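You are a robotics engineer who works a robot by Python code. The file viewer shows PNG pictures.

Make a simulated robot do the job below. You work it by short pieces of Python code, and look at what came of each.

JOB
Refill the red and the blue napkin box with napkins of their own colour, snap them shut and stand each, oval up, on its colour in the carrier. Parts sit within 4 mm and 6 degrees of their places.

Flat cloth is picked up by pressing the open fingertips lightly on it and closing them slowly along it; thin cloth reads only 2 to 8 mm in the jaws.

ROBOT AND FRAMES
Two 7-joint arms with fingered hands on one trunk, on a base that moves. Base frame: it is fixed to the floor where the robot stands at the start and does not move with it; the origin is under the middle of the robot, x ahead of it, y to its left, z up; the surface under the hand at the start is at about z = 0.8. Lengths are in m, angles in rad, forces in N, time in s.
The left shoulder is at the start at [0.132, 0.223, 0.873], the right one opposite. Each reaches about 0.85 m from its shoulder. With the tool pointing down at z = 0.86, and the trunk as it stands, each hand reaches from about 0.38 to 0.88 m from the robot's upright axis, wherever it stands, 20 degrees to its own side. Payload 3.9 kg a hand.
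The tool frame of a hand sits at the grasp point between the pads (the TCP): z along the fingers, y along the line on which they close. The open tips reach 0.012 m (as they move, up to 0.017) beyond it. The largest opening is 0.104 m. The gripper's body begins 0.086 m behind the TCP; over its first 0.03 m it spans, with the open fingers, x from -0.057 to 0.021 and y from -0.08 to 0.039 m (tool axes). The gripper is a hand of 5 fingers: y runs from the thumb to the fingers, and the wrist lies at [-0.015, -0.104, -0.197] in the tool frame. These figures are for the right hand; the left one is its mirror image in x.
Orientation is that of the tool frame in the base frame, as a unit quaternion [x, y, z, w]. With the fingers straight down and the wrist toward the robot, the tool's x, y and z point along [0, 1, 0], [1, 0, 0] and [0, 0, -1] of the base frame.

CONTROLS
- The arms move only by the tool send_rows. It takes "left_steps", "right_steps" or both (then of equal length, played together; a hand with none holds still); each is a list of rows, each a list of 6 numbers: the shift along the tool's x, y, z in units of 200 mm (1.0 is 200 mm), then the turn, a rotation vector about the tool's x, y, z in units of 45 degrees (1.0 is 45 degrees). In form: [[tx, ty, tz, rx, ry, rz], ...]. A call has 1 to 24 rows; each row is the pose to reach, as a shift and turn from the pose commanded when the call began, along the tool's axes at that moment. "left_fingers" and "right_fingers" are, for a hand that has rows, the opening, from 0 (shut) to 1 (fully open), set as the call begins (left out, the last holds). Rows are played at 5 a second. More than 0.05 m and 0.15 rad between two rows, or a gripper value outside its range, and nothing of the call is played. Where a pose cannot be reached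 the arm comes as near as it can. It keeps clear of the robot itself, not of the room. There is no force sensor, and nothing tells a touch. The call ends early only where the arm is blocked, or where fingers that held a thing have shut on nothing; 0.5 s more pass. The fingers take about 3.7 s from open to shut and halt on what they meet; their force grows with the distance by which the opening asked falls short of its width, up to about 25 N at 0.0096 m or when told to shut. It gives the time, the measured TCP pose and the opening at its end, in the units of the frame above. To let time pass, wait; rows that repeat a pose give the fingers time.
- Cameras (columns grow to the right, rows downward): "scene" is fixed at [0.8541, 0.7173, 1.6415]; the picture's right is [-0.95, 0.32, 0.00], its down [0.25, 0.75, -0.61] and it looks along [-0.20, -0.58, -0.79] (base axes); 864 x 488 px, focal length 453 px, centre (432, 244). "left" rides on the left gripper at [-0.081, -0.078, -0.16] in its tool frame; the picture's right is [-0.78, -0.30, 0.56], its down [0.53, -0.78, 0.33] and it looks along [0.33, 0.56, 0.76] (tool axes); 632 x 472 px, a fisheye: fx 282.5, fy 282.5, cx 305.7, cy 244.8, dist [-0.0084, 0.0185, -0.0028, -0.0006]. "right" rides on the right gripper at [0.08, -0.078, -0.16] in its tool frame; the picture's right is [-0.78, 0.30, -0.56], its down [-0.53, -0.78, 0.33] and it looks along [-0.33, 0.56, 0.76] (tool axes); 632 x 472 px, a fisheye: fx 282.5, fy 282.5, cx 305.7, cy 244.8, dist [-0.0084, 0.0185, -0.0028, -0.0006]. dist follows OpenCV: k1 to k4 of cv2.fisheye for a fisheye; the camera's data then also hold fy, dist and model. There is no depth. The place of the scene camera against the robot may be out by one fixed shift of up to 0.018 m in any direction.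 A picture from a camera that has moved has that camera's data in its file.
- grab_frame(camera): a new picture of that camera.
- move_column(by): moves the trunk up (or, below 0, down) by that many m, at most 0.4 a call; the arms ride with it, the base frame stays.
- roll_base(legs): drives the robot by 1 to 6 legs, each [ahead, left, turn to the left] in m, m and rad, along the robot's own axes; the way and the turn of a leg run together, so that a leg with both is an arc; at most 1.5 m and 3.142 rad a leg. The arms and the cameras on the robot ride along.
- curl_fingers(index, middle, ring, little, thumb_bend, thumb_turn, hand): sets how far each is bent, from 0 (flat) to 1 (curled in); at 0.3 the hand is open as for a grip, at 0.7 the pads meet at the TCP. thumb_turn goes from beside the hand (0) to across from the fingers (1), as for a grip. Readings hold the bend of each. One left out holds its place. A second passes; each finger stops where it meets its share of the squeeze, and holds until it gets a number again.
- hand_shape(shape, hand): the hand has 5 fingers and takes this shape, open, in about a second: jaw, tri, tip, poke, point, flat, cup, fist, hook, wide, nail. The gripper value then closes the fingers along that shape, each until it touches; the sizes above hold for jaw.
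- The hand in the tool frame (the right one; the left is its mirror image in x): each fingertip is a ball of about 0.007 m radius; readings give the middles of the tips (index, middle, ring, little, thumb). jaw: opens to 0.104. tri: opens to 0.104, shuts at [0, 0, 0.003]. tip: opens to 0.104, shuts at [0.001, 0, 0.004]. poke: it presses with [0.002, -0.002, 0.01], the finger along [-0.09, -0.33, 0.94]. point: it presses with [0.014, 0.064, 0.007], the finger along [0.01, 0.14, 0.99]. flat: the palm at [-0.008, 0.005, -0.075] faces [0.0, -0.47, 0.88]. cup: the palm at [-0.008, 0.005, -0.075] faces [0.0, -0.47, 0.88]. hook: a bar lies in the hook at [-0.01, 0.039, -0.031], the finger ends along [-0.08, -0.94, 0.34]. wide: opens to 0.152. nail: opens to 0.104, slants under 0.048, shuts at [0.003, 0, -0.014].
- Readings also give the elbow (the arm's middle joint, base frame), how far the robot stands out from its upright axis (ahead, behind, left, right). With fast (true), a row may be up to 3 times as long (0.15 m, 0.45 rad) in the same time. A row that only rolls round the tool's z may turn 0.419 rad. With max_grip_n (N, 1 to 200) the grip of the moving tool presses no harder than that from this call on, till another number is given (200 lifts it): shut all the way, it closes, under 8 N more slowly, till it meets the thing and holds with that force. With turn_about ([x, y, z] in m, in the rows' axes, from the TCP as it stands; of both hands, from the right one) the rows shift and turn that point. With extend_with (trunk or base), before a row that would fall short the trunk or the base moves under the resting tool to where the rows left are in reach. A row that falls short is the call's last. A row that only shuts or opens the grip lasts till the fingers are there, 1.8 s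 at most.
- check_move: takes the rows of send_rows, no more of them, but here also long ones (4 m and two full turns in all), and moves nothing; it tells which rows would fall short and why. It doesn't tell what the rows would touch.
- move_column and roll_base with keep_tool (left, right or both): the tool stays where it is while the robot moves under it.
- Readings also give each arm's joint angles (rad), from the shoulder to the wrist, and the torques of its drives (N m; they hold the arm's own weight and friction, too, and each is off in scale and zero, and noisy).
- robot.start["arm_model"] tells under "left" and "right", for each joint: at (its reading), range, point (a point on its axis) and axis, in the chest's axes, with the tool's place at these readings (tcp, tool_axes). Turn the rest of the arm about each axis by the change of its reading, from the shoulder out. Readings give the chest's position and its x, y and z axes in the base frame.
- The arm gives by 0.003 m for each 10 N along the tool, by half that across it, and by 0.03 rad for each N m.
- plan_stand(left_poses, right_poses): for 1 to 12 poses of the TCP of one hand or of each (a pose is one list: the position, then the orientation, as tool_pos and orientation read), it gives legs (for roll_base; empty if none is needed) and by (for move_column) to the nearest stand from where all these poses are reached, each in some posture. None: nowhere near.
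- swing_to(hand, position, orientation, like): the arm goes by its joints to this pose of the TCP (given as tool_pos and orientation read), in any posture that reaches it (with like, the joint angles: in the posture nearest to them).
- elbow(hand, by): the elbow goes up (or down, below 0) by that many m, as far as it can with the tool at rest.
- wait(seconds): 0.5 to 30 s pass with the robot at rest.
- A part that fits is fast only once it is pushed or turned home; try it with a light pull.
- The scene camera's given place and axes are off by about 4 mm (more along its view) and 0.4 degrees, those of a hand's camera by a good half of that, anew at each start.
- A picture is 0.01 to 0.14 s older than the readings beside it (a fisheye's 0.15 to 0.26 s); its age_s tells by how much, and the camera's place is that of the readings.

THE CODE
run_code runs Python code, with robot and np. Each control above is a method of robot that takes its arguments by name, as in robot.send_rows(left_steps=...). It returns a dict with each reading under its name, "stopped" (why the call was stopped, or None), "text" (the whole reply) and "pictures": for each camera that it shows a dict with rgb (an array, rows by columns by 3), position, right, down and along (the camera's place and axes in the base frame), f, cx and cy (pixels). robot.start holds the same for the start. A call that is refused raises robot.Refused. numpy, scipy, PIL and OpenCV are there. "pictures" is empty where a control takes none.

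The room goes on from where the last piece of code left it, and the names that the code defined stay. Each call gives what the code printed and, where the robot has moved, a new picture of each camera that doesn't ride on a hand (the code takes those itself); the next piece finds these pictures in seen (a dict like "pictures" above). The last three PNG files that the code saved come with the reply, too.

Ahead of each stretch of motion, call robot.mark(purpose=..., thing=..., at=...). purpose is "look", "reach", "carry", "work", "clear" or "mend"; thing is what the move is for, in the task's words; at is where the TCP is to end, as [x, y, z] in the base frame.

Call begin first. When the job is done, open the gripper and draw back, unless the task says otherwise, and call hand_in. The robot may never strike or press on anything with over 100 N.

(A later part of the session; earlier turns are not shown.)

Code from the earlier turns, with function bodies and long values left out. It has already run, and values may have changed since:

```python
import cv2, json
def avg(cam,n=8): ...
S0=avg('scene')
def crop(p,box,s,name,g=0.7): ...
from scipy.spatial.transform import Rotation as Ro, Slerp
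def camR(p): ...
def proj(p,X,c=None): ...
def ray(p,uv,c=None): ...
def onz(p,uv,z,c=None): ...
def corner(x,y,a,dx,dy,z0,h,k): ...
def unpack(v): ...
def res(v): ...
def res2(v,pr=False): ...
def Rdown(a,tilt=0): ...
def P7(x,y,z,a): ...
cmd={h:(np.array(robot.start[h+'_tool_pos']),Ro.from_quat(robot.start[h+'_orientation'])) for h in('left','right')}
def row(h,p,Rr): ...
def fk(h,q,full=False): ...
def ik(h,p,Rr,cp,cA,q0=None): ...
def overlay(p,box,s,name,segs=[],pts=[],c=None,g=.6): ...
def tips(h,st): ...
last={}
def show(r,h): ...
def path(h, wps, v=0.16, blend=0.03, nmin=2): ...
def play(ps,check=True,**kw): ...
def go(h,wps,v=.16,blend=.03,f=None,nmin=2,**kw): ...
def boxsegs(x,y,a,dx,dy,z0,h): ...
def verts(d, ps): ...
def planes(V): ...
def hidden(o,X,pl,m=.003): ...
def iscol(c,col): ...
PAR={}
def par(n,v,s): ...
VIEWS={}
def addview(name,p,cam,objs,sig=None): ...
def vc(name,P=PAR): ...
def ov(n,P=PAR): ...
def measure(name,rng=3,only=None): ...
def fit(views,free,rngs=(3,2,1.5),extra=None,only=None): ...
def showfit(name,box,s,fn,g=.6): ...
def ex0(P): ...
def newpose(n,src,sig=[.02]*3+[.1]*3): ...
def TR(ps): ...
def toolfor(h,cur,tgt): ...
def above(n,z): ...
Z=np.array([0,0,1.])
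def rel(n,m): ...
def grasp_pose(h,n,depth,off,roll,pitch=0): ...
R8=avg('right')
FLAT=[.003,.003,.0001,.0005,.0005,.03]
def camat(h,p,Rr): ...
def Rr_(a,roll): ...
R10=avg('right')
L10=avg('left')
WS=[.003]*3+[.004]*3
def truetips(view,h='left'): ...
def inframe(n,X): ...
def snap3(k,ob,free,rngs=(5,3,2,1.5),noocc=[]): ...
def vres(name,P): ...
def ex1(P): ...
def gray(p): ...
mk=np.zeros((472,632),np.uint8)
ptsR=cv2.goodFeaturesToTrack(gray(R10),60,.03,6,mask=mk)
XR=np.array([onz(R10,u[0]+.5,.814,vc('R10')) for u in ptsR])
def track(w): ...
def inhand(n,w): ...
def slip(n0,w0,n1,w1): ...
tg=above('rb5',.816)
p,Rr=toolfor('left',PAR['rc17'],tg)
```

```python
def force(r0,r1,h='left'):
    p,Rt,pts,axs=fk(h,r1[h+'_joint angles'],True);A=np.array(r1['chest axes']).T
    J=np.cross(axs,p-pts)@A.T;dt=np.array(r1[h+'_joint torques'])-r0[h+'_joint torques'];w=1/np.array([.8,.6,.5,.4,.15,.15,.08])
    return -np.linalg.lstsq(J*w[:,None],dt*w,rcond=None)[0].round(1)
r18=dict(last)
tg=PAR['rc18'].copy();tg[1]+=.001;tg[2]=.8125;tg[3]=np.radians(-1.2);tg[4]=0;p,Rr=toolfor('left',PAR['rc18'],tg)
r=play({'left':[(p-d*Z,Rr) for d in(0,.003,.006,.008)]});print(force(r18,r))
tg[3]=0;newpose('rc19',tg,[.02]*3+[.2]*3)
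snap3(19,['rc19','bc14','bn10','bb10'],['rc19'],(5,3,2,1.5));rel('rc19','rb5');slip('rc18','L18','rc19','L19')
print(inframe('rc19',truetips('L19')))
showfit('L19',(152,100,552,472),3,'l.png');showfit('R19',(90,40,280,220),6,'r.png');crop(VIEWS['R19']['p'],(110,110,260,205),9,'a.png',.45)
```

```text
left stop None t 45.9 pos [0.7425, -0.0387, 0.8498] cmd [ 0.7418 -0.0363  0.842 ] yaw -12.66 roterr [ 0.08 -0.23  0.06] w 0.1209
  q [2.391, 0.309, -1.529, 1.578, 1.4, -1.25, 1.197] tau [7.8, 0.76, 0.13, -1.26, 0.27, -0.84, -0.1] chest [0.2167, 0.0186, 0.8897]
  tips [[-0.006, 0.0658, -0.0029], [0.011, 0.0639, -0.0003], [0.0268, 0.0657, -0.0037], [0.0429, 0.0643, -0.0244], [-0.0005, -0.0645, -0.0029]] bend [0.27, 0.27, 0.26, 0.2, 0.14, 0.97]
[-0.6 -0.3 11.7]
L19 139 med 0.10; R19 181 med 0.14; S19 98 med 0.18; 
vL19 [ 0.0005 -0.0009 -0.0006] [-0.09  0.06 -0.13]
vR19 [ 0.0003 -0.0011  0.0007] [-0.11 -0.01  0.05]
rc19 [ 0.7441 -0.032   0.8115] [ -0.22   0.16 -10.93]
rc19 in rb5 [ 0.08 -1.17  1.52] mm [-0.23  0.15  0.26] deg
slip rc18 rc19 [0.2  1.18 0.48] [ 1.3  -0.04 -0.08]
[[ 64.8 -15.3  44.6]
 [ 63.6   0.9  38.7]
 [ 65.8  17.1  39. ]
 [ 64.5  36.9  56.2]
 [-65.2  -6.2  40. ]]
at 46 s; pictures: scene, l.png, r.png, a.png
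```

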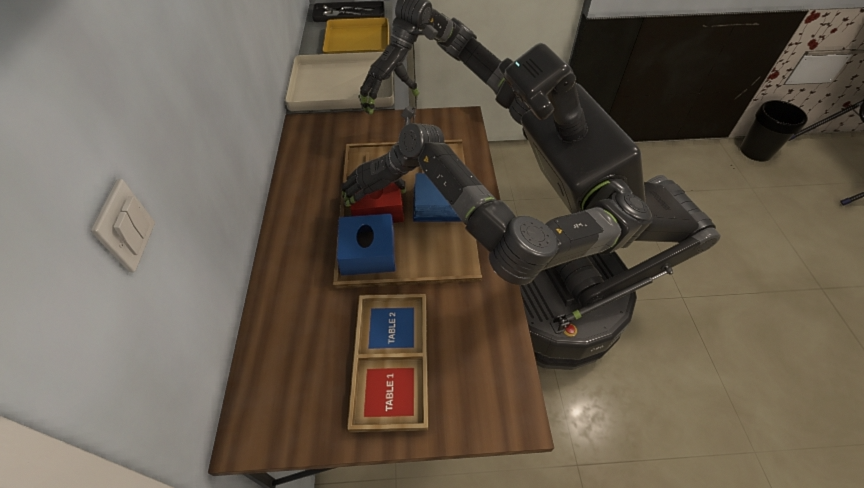

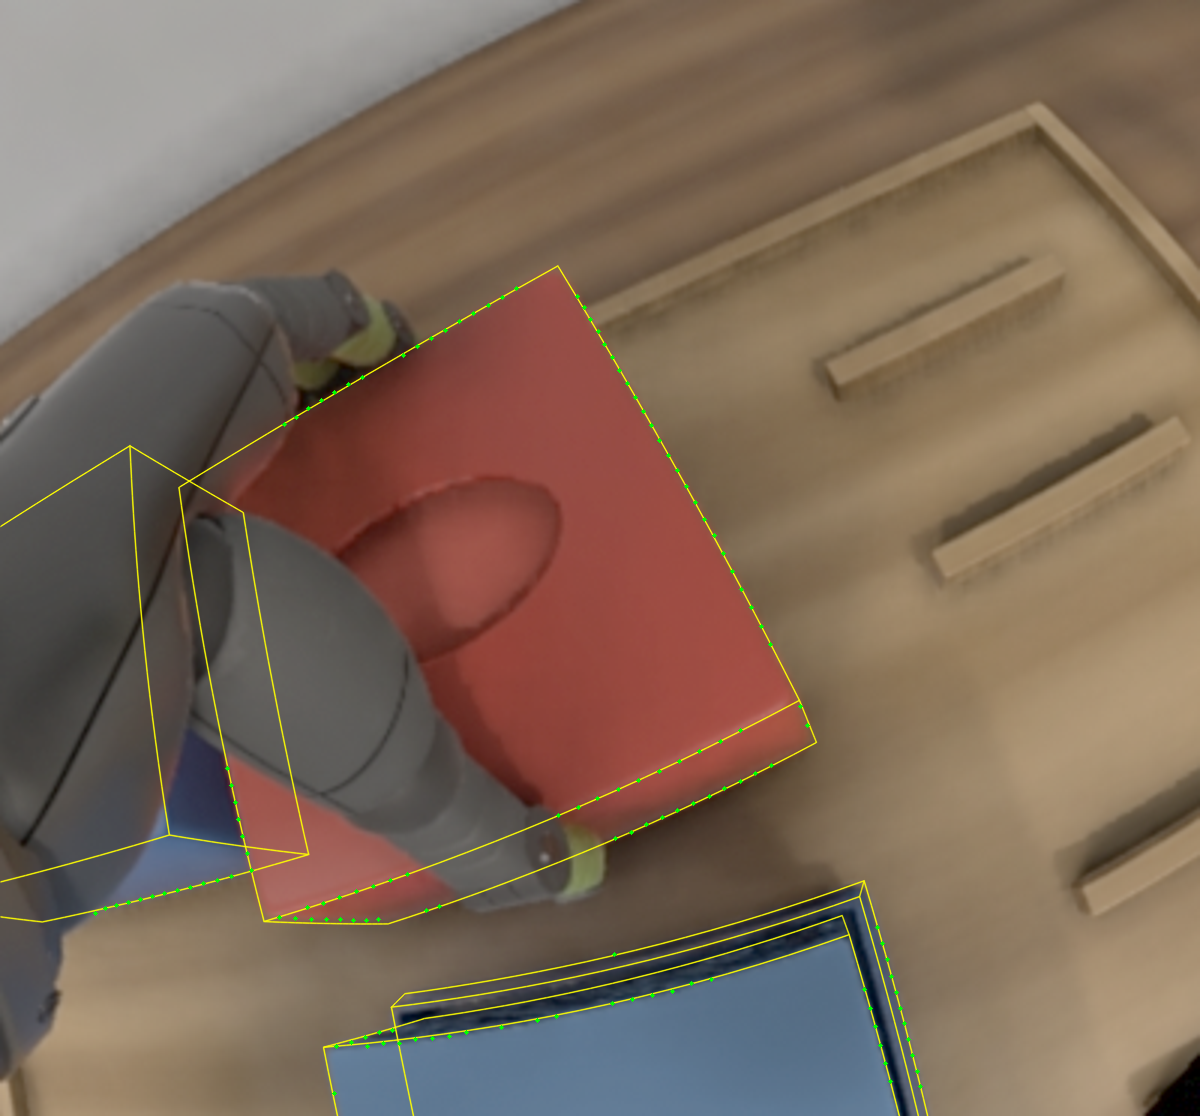

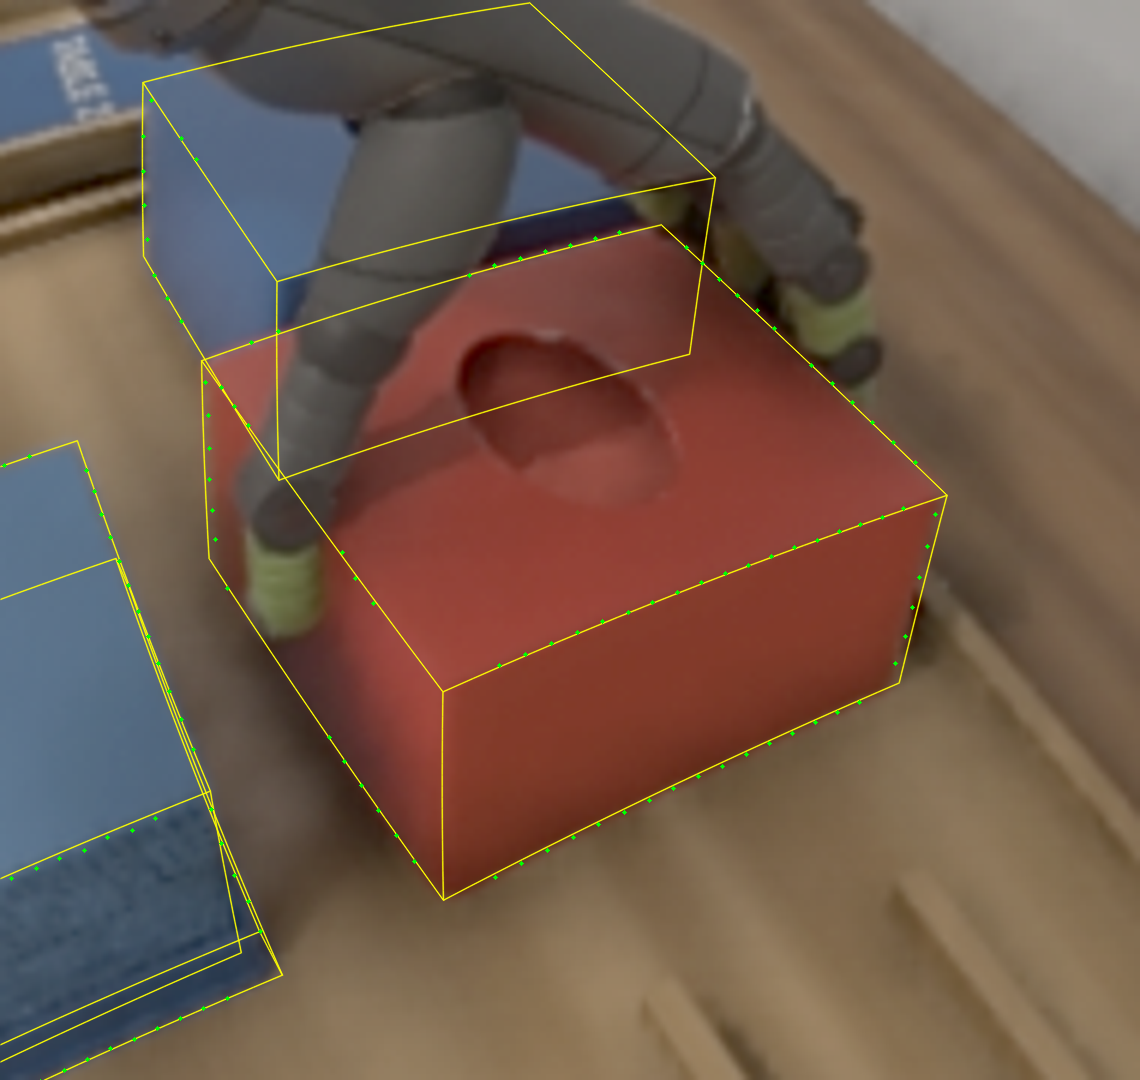

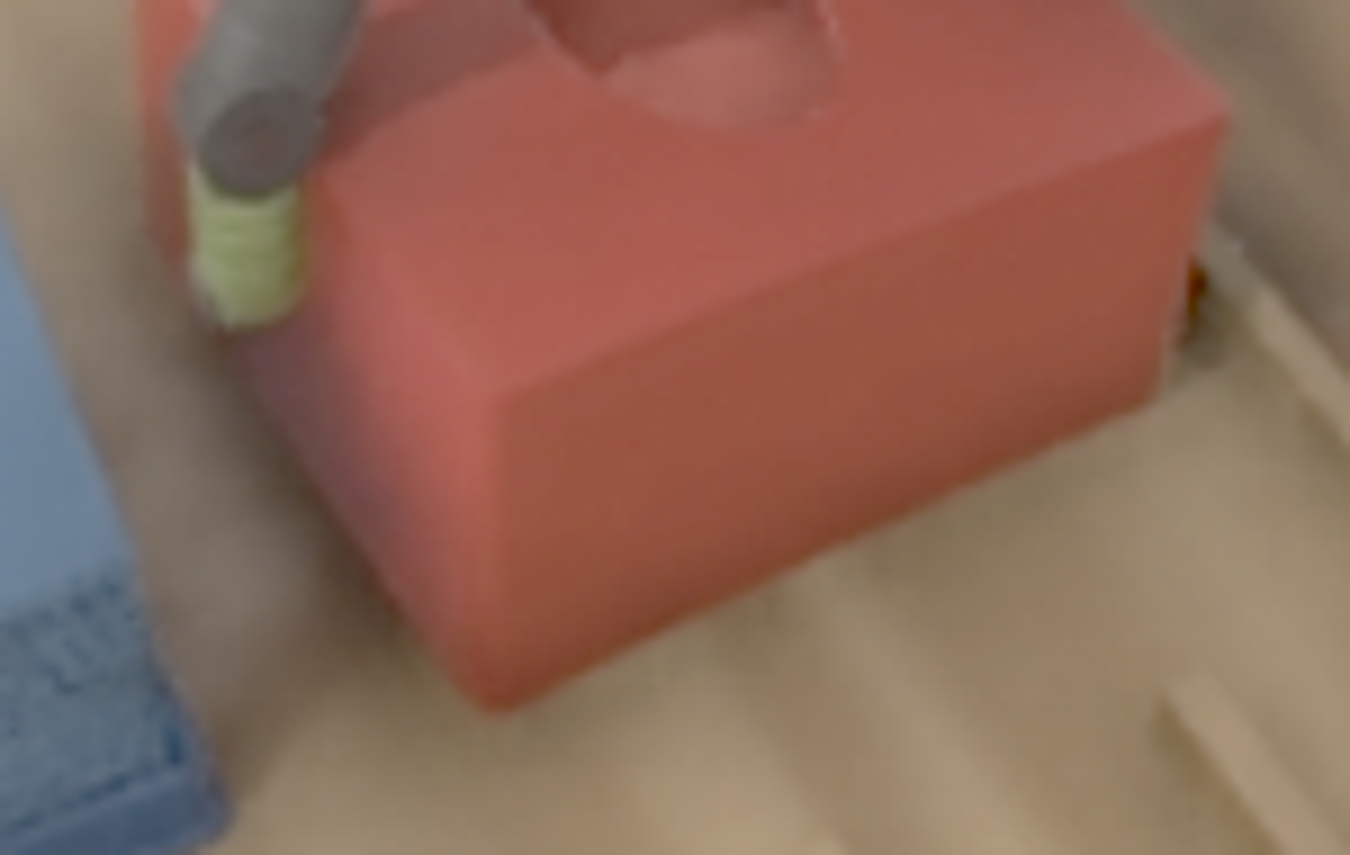

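```python
c0,Rc=cmd['left']
r=play({'left':[(c0-d*Z,Rc) for d in(.004,.008,.010)]},left_fingers=.735);print(force(r18,r))
newpose('rc20',PAR['rc19'],[.02]*3+[.2]*3)
snap3(20,['rc20','bc14','bn10','bb10'],['rc20'],(5,3,2,1.5));rel('rc20','rb5');slip('rc19','L19','rc20','L20')
print(inframe('rc20',truetips('L20')))
c1=c0.copy();c1[2]=.866
r=go('left',[(c1,Rc)],v=.06)
newpose('rc21',above('rc19',.829),[.02]*3+[.2]*3)
snap3(21,['rc21','bc14','bn10','bb10'],['rc21'],(6,4,3,2,1.5));rel('rc21','rb5');slip('rc20','L20','rc21','L21')
print(inframe('rc21',truetips('L21')))
showfit('L21',(152,100,552,472),3,'l.png');showfit('R21',(90,40,280,220),6,'r.png');crop(VIEWS['R21']['p'],(110,90,260,205),9,'a.png',.45)
```

```text
left stop None t 46.7 pos [0.7415, -0.0384, 0.8496] cmd [ 0.7418 -0.0363  0.832 ] yaw -13.03 roterr [ 0.27 -0.7  -0.31] w 0.121
  q [2.386, 0.309, -1.529, 1.58, 1.389, -1.246, 1.192] tau [1.52, -1.08, -4.86, 0.62, 1.33, -1.63, -0.03] chest [0.2147, 0.0182, 0.8892]
  tips [[-0.006, 0.0658, -0.0029], [0.0096, 0.0648, -0.0004], [0.0268, 0.0657, -0.0037], [0.0417, 0.0639, -0.0238], [-0.0017, -0.064, -0.0021]] bend [0.27, 0.27, 0.26, 0.2, 0.13, 0.96]
[-1.   2.  24.8]
L20 138 med 0.09; R20 182 med 0.13; S20 101 med 0.19; 
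vL20 [ 0.0006 -0.001   0.001 ] [-0.1   0.1  -0.04]
vR20 [ 0.0001 -0.001   0.0003] [-0.11  0.04  0.04]
rc20 [ 0.7441 -0.0321  0.8113] [ -0.24   0.13 -10.87]
rc20 in rb5 [ 0.12 -1.29  1.36] mm [-0.25  0.12  0.31] deg
slip rc19 rc20 [-0.17 -1.16  1.52] [-0.37  0.47  0.56]
[[ 64.7 -15.6  43.6]
 [ 64.4  -0.7  38.2]
 [ 66.   16.7  38.2]
 [ 64.3  35.2  55.1]
 [-64.8  -6.7  37.7]]
left stop None t 48.9 pos [0.7398, -0.0354, 0.8648] cmd [ 0.7418 -0.0363  0.866 ] yaw -12.54 roterr [0.21 0.18 0.18] w 0.1206
  q [2.423, 0.304, -1.517, 1.555, 1.44, -1.272, 1.173] tau [16.08, 1.57, 6.91, -2.54, -0.81, 0.69, 0.03] chest [0.2202, 0.0179, 0.8891]
  tips [[-0.0049, 0.0654, -0.0024], [0.0109, 0.0651, 0.0002], [0.0282, 0.0645, -0.0031], [0.0422, 0.0631, -0.0226], [-0.0036, -0.0626, -0.0012]] bend [0.27, 0.27, 0.27, 0.22, 0.19, 0.96]
L21 163 med 0.11; R21 195 med 0.15; S21 100 med 0.20; 
vL21 [ 0.0002 -0.0018  0.0001] [-0.09  0.03 -0.07]
vR21 [-0.0005 -0.0002 -0.0004] [-0.1  -0.03  0.02]
rc21 [ 0.7441 -0.0342  0.8266] [-3.34  0.55 -9.67]
rc21 in rb5 [ 0.51 -3.36 16.61] mm [-3.34  0.54  1.52] deg
slip rc20 rc21 [ 1.09 -2.67 -1.89] [-2.99 -0.54  0.88]
[[ 61.6 -12.9  43.1]
 [ 62.2   2.4  38.3]
 [ 62.4  20.   39.1]
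 [ 61.4  36.6  56.5]
 [-66.1  -5.4  38.6]]
at 49 s; pictures: scene, l.png, r.png, a.png
```

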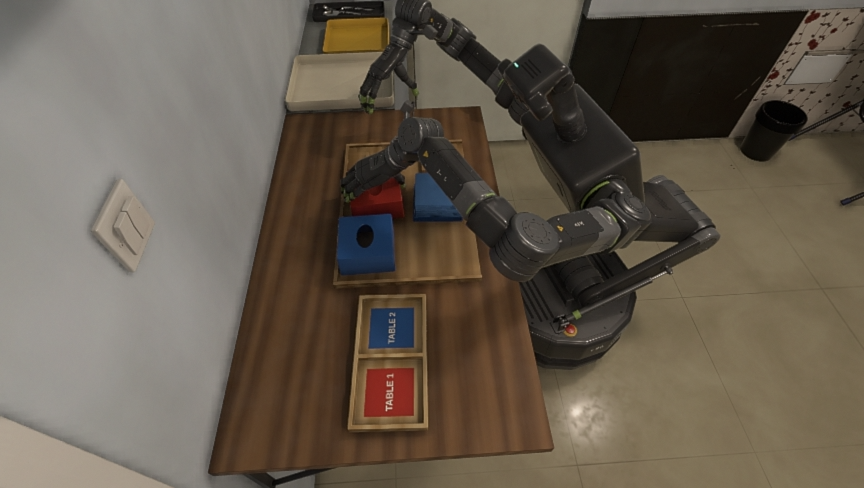

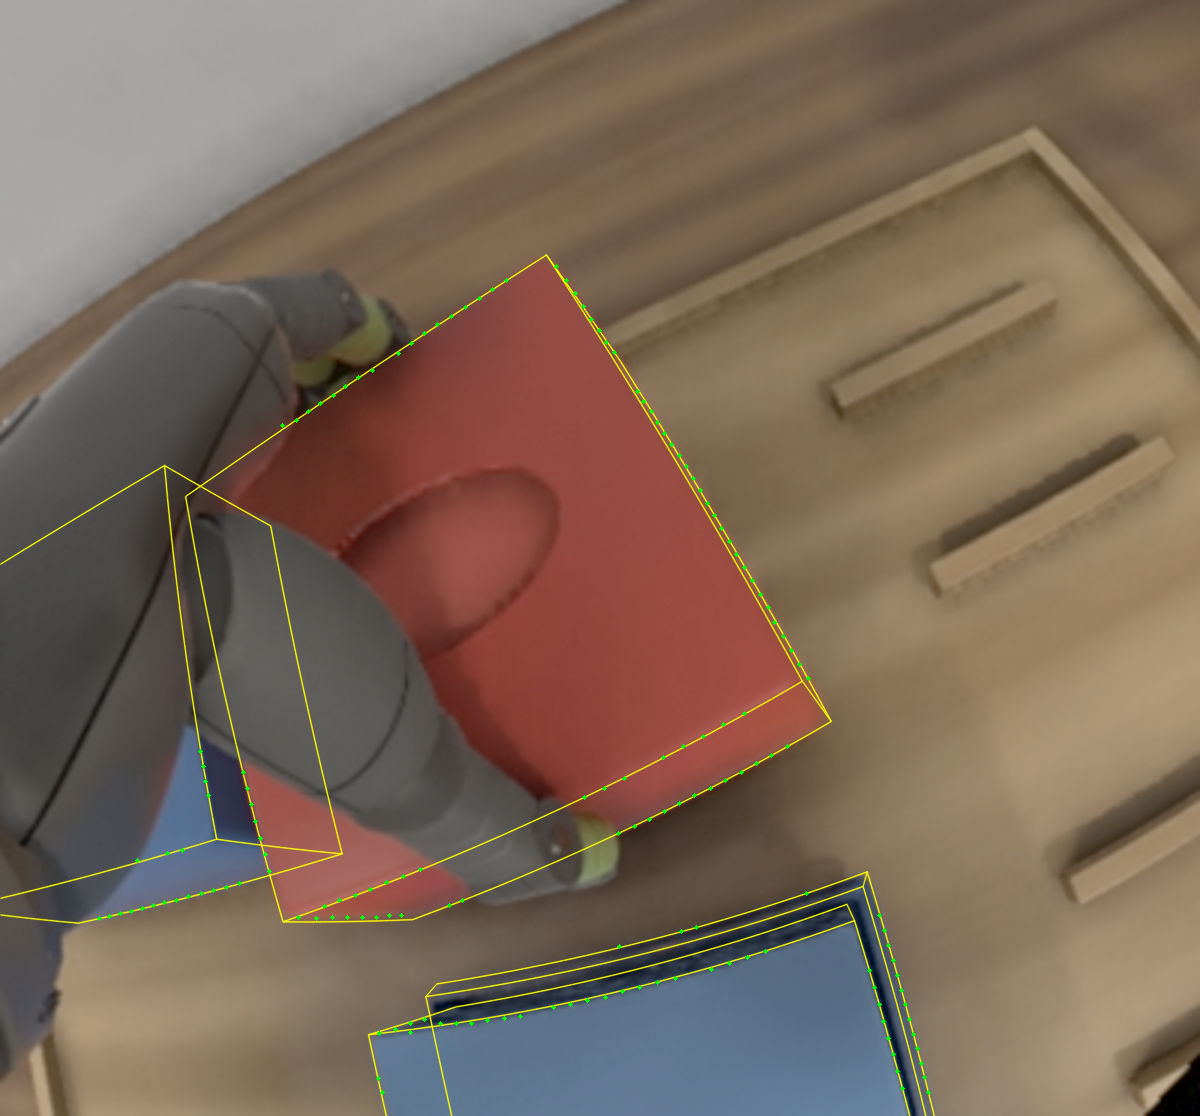

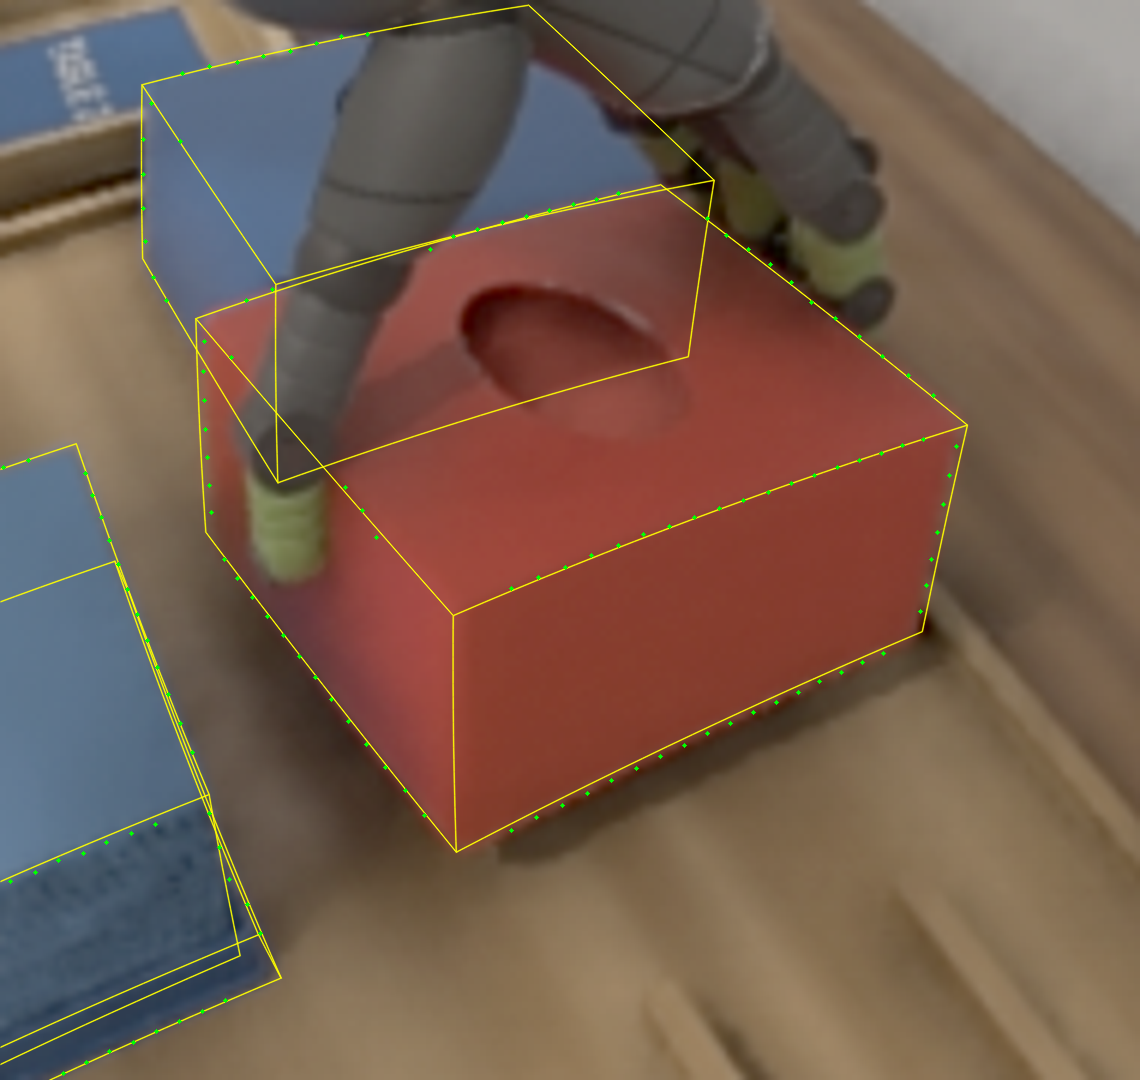

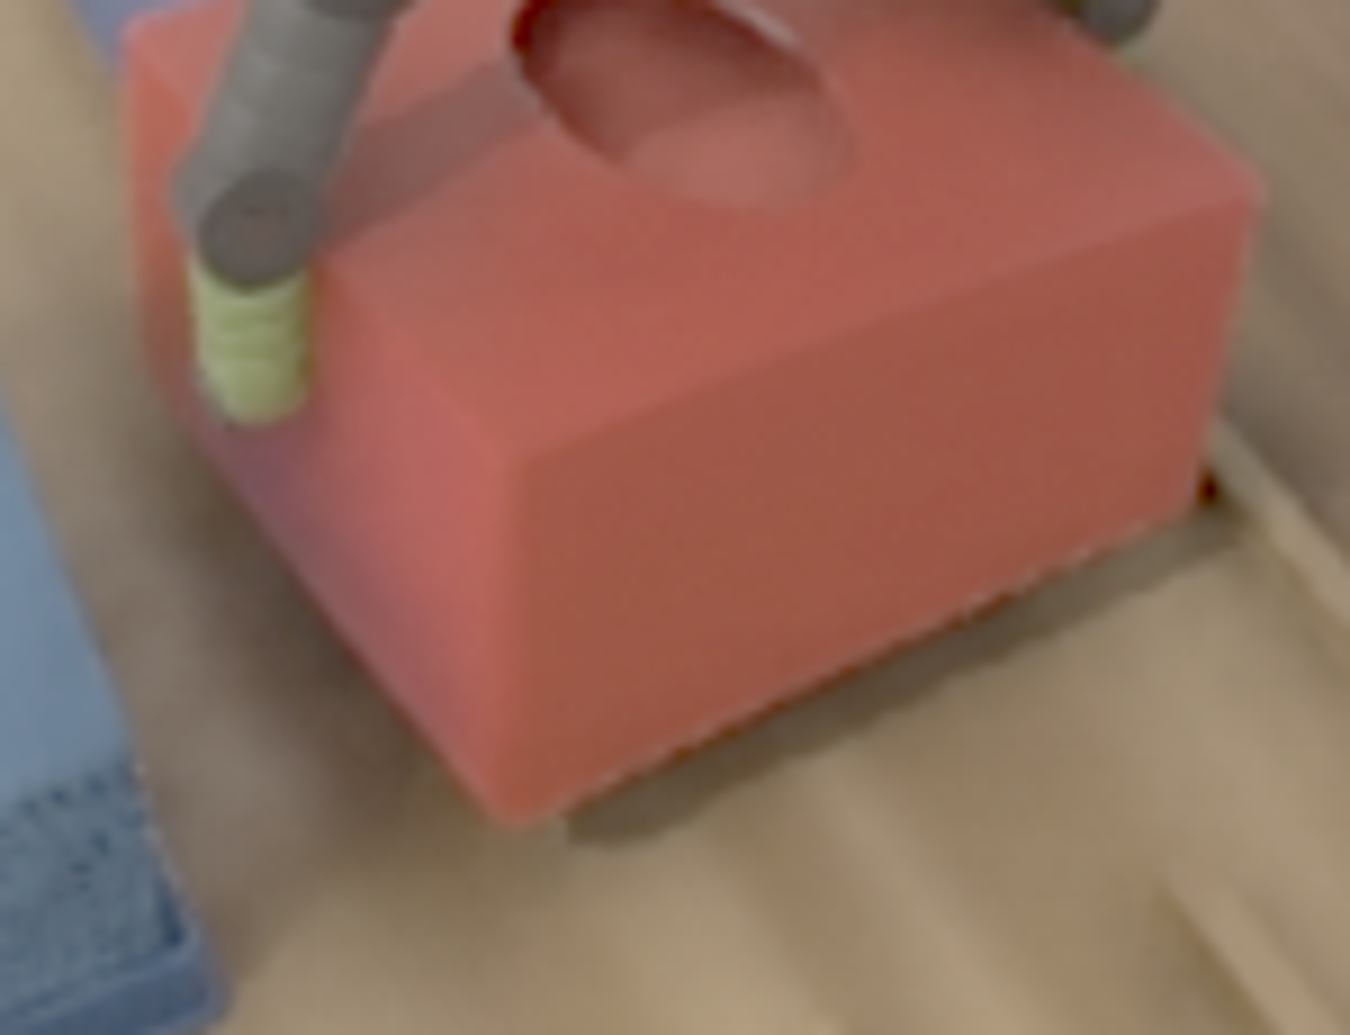

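```python
par('dl',[.088,.088,.0002],[.005,.005,1e-6]);par('el',[0,0],.001)
par('bl',[.799,.297,.810,0,0,np.radians(-17.3)],[.02,.02,.02,.001,.001,.2]);par('rl',[.838,.421,.810,0,0,np.radians(-17.3)],[.02,.02,.02,.001,.001,.2])
vs=['S0','L0','R0','L10','R8','R9','R10','R5']
for w in vs:VIEWS[w]['objs']=list(VIEWS[w]['objs'])+['bl','rl']
fit(vs,['dl','bl','rl','vR9'],rngs=(4,3,2,1.5),extra=lambda P:np.array([P['dl'][0]-P['dl'][1]-1e-4,P['bl'][2]-P['rl'][2]])/1e-5);rel('rl','bl')
def sq(n,s,z):
    V=verts([s,s,0],above(n,z));return [(V[i],V[(i+1)%4]) for i in range(4)]
def carsegs(si=.123,so=.137,z=.825): return sq('bl',si,z)+sq('rl',si,z)+sq('bl',so,z)+sq('rl',so,z)
overlay(S0,(330,280,450,445),7,'a.png',carsegs(),[],vc('S0'));overlay(L10,(255,135,415,265),8,'l.png',carsegs(),[],vc('L10'));overlay(R8,(5,45,170,180),8,'r.png',carsegs(),[],vc('R8'))
```

```text
S0 294 med 0.11; L0 315 med 0.10; R0 394 med 0.09; L10 313 med 0.11; R8 477 med 0.08; R9 386 med 0.10; R10 282 med 0.10; R5 337 med 0.08; 
dl [0.0891 0.089  0.0002] []
bl [0.7987 0.2976 0.8074] [ -0.01  -0.01 -17.23]
rl [0.8372 0.4228 0.8074] [ -0.01   0.   -17.13]
vR9 [-0.     -0.0004 -0.0022] [ 0.05 -0.03  0.13]
rl in bl [ -0.31 130.91   0.02] mm [0.   0.01 0.1 ] deg
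at 49 s; pictures: a.png, l.png, r.png
```

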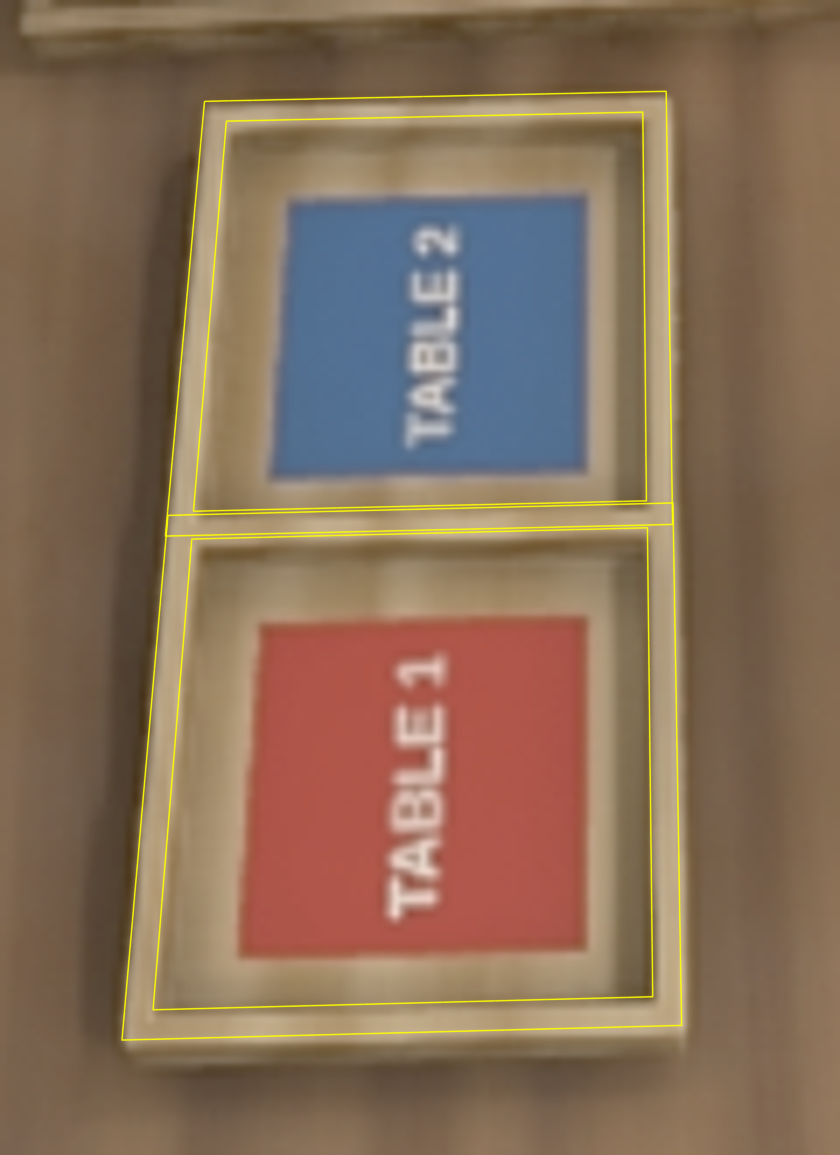

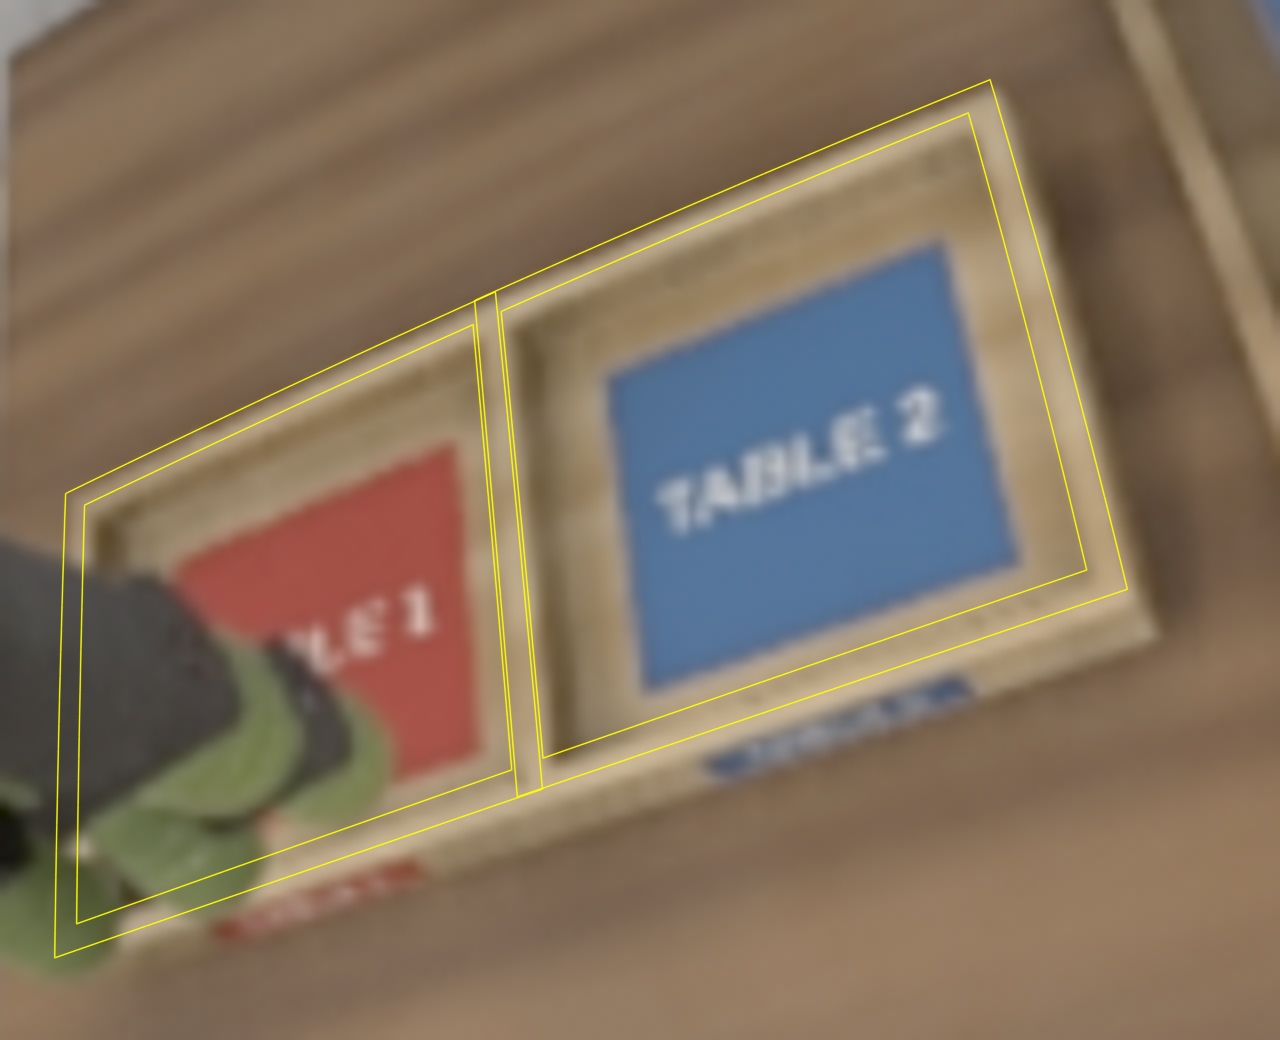

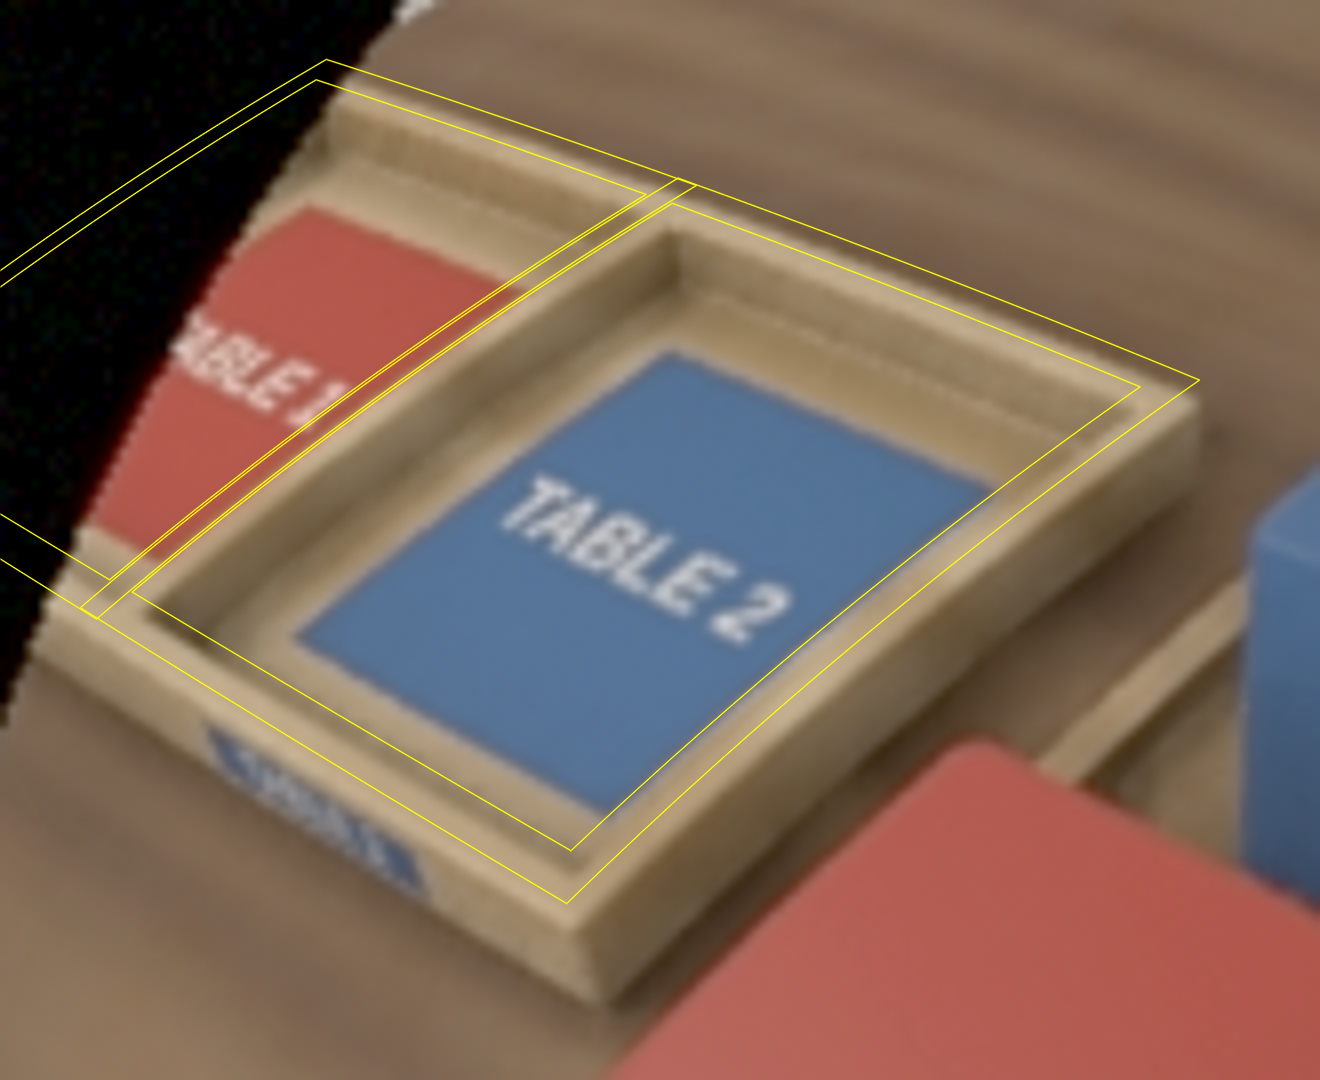

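```python
def carsegs(si=.124,so=.139,z=.821): return sq('bl',si,z)+sq('rl',si,z)+sq('bl',so,z)+sq('rl',so,z)
overlay(R8,(5,45,170,180),8,'r.png',carsegs(),[],vc('R8'))
PAR['rl'][5]=PAR['bl'][5]=np.radians(-17.13)
tg=above('rl',.842);p,Rr=toolfor('left',PAR['rc21'],tg)
robot.mark(purpose='carry',thing='red napkin box',at=[float(x) for x in p-.033*Z])
c0,Rc=cmd['left'];up=c0+.075*Z;mid=up*.45+p*.55;mid[2]=up[2]
ps=path('left',[(up,Rc),(mid,Slerp([0,1],Ro.concatenate([Rc,Rr]))(.6)),(p+.025*Z,Rr),(p,Rr)],.18,.02);print(len(ps))
r=play({'left':ps})
def snap2(k,ob,free,rngs=(5,3,2,1.5)):
    for c,cam,n in(('L','left',8),('S','scene',2)):
        fs=[robot.grab_frame(camera=cam)['pictures'][cam] for _ in range(n)]
        q=dict(fs[0]);q['fl']=np.mean([f['rgb'] for f in fs],0);q['rgb']=np.clip(q['fl']+.5,0,255).astype(np.uint8)
        addview(c+str(k),q,c,ob,None if c=='S' else WS)
    fit([c+str(k) for c in'LS'],['vL%d'%k]+free,rngs=rngs)
WS=[.0012]*3+[.002]*3
newpose('rc22',tg,[.02]*3+[.2]*3)
snap3(22,['rc22','bc14','bn10','bb10','bl'],['rc22'],(8,6,4,3,2,1.5));rel('rc22','rl');slip('rc21','L21','rc22','L22')
print(inframe('rc22',truetips('L22')))
showfit('L22',(132,0,632,472),2.5,'l.png');showfit('S22',(320,280,460,460),6,'a.png')
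```

```text
18
left stop None t 53.1 pos [0.8331, 0.4202, 0.8808] cmd [0.8337 0.4189 0.8812] yaw -20.21 roterr [ 0.15 -0.13  0.08] w 0.1206
  q [2.314, 0.869, -1.349, 0.89, 1.754, -1.419, -0.244] tau [15.94, -2.67, 5.42, 0.75, 0.46, 0.97, 0.05] chest [0.219, 0.0201, 0.8891]
  tips [[-0.0061, 0.0659, -0.0031], [0.0109, 0.0651, 0.0002], [0.0282, 0.0645, -0.0031], [0.0423, 0.064, -0.0244], [-0.0036, -0.0626, -0.0012]] bend [0.28, 0.27, 0.27, 0.21, 0.17, 0.96]
L22 234 med 0.10; R22 185 med 0.08; S22 170 med 0.18; 
vL22 [-0.0003 -0.0001  0.0004] [ 0.14  0.12 -0.05]
vR22 [-0.0001  0.0018 -0.0019] [-0.02 -0.08  0.1 ]
rc22 [0.8354 0.4242 0.8406] [  0.26  -0.24 -17.49]
rc22 in rl [-2.2   0.81 33.22] mm [ 0.26 -0.25 -0.36] deg
slip rc21 rc22 [-0.28  0.48 -0.04] [ 0.43  0.13 -0.37]
[[ 65.3 -13.4  45.8]
 [ 65.4   3.   40. ]
 [ 65.7  20.6  40.8]
 [ 65.5  37.7  59.8]
 [-62.8  -5.   40. ]]
at 53 s; pictures: scene, r.png, l.png, a.png
```

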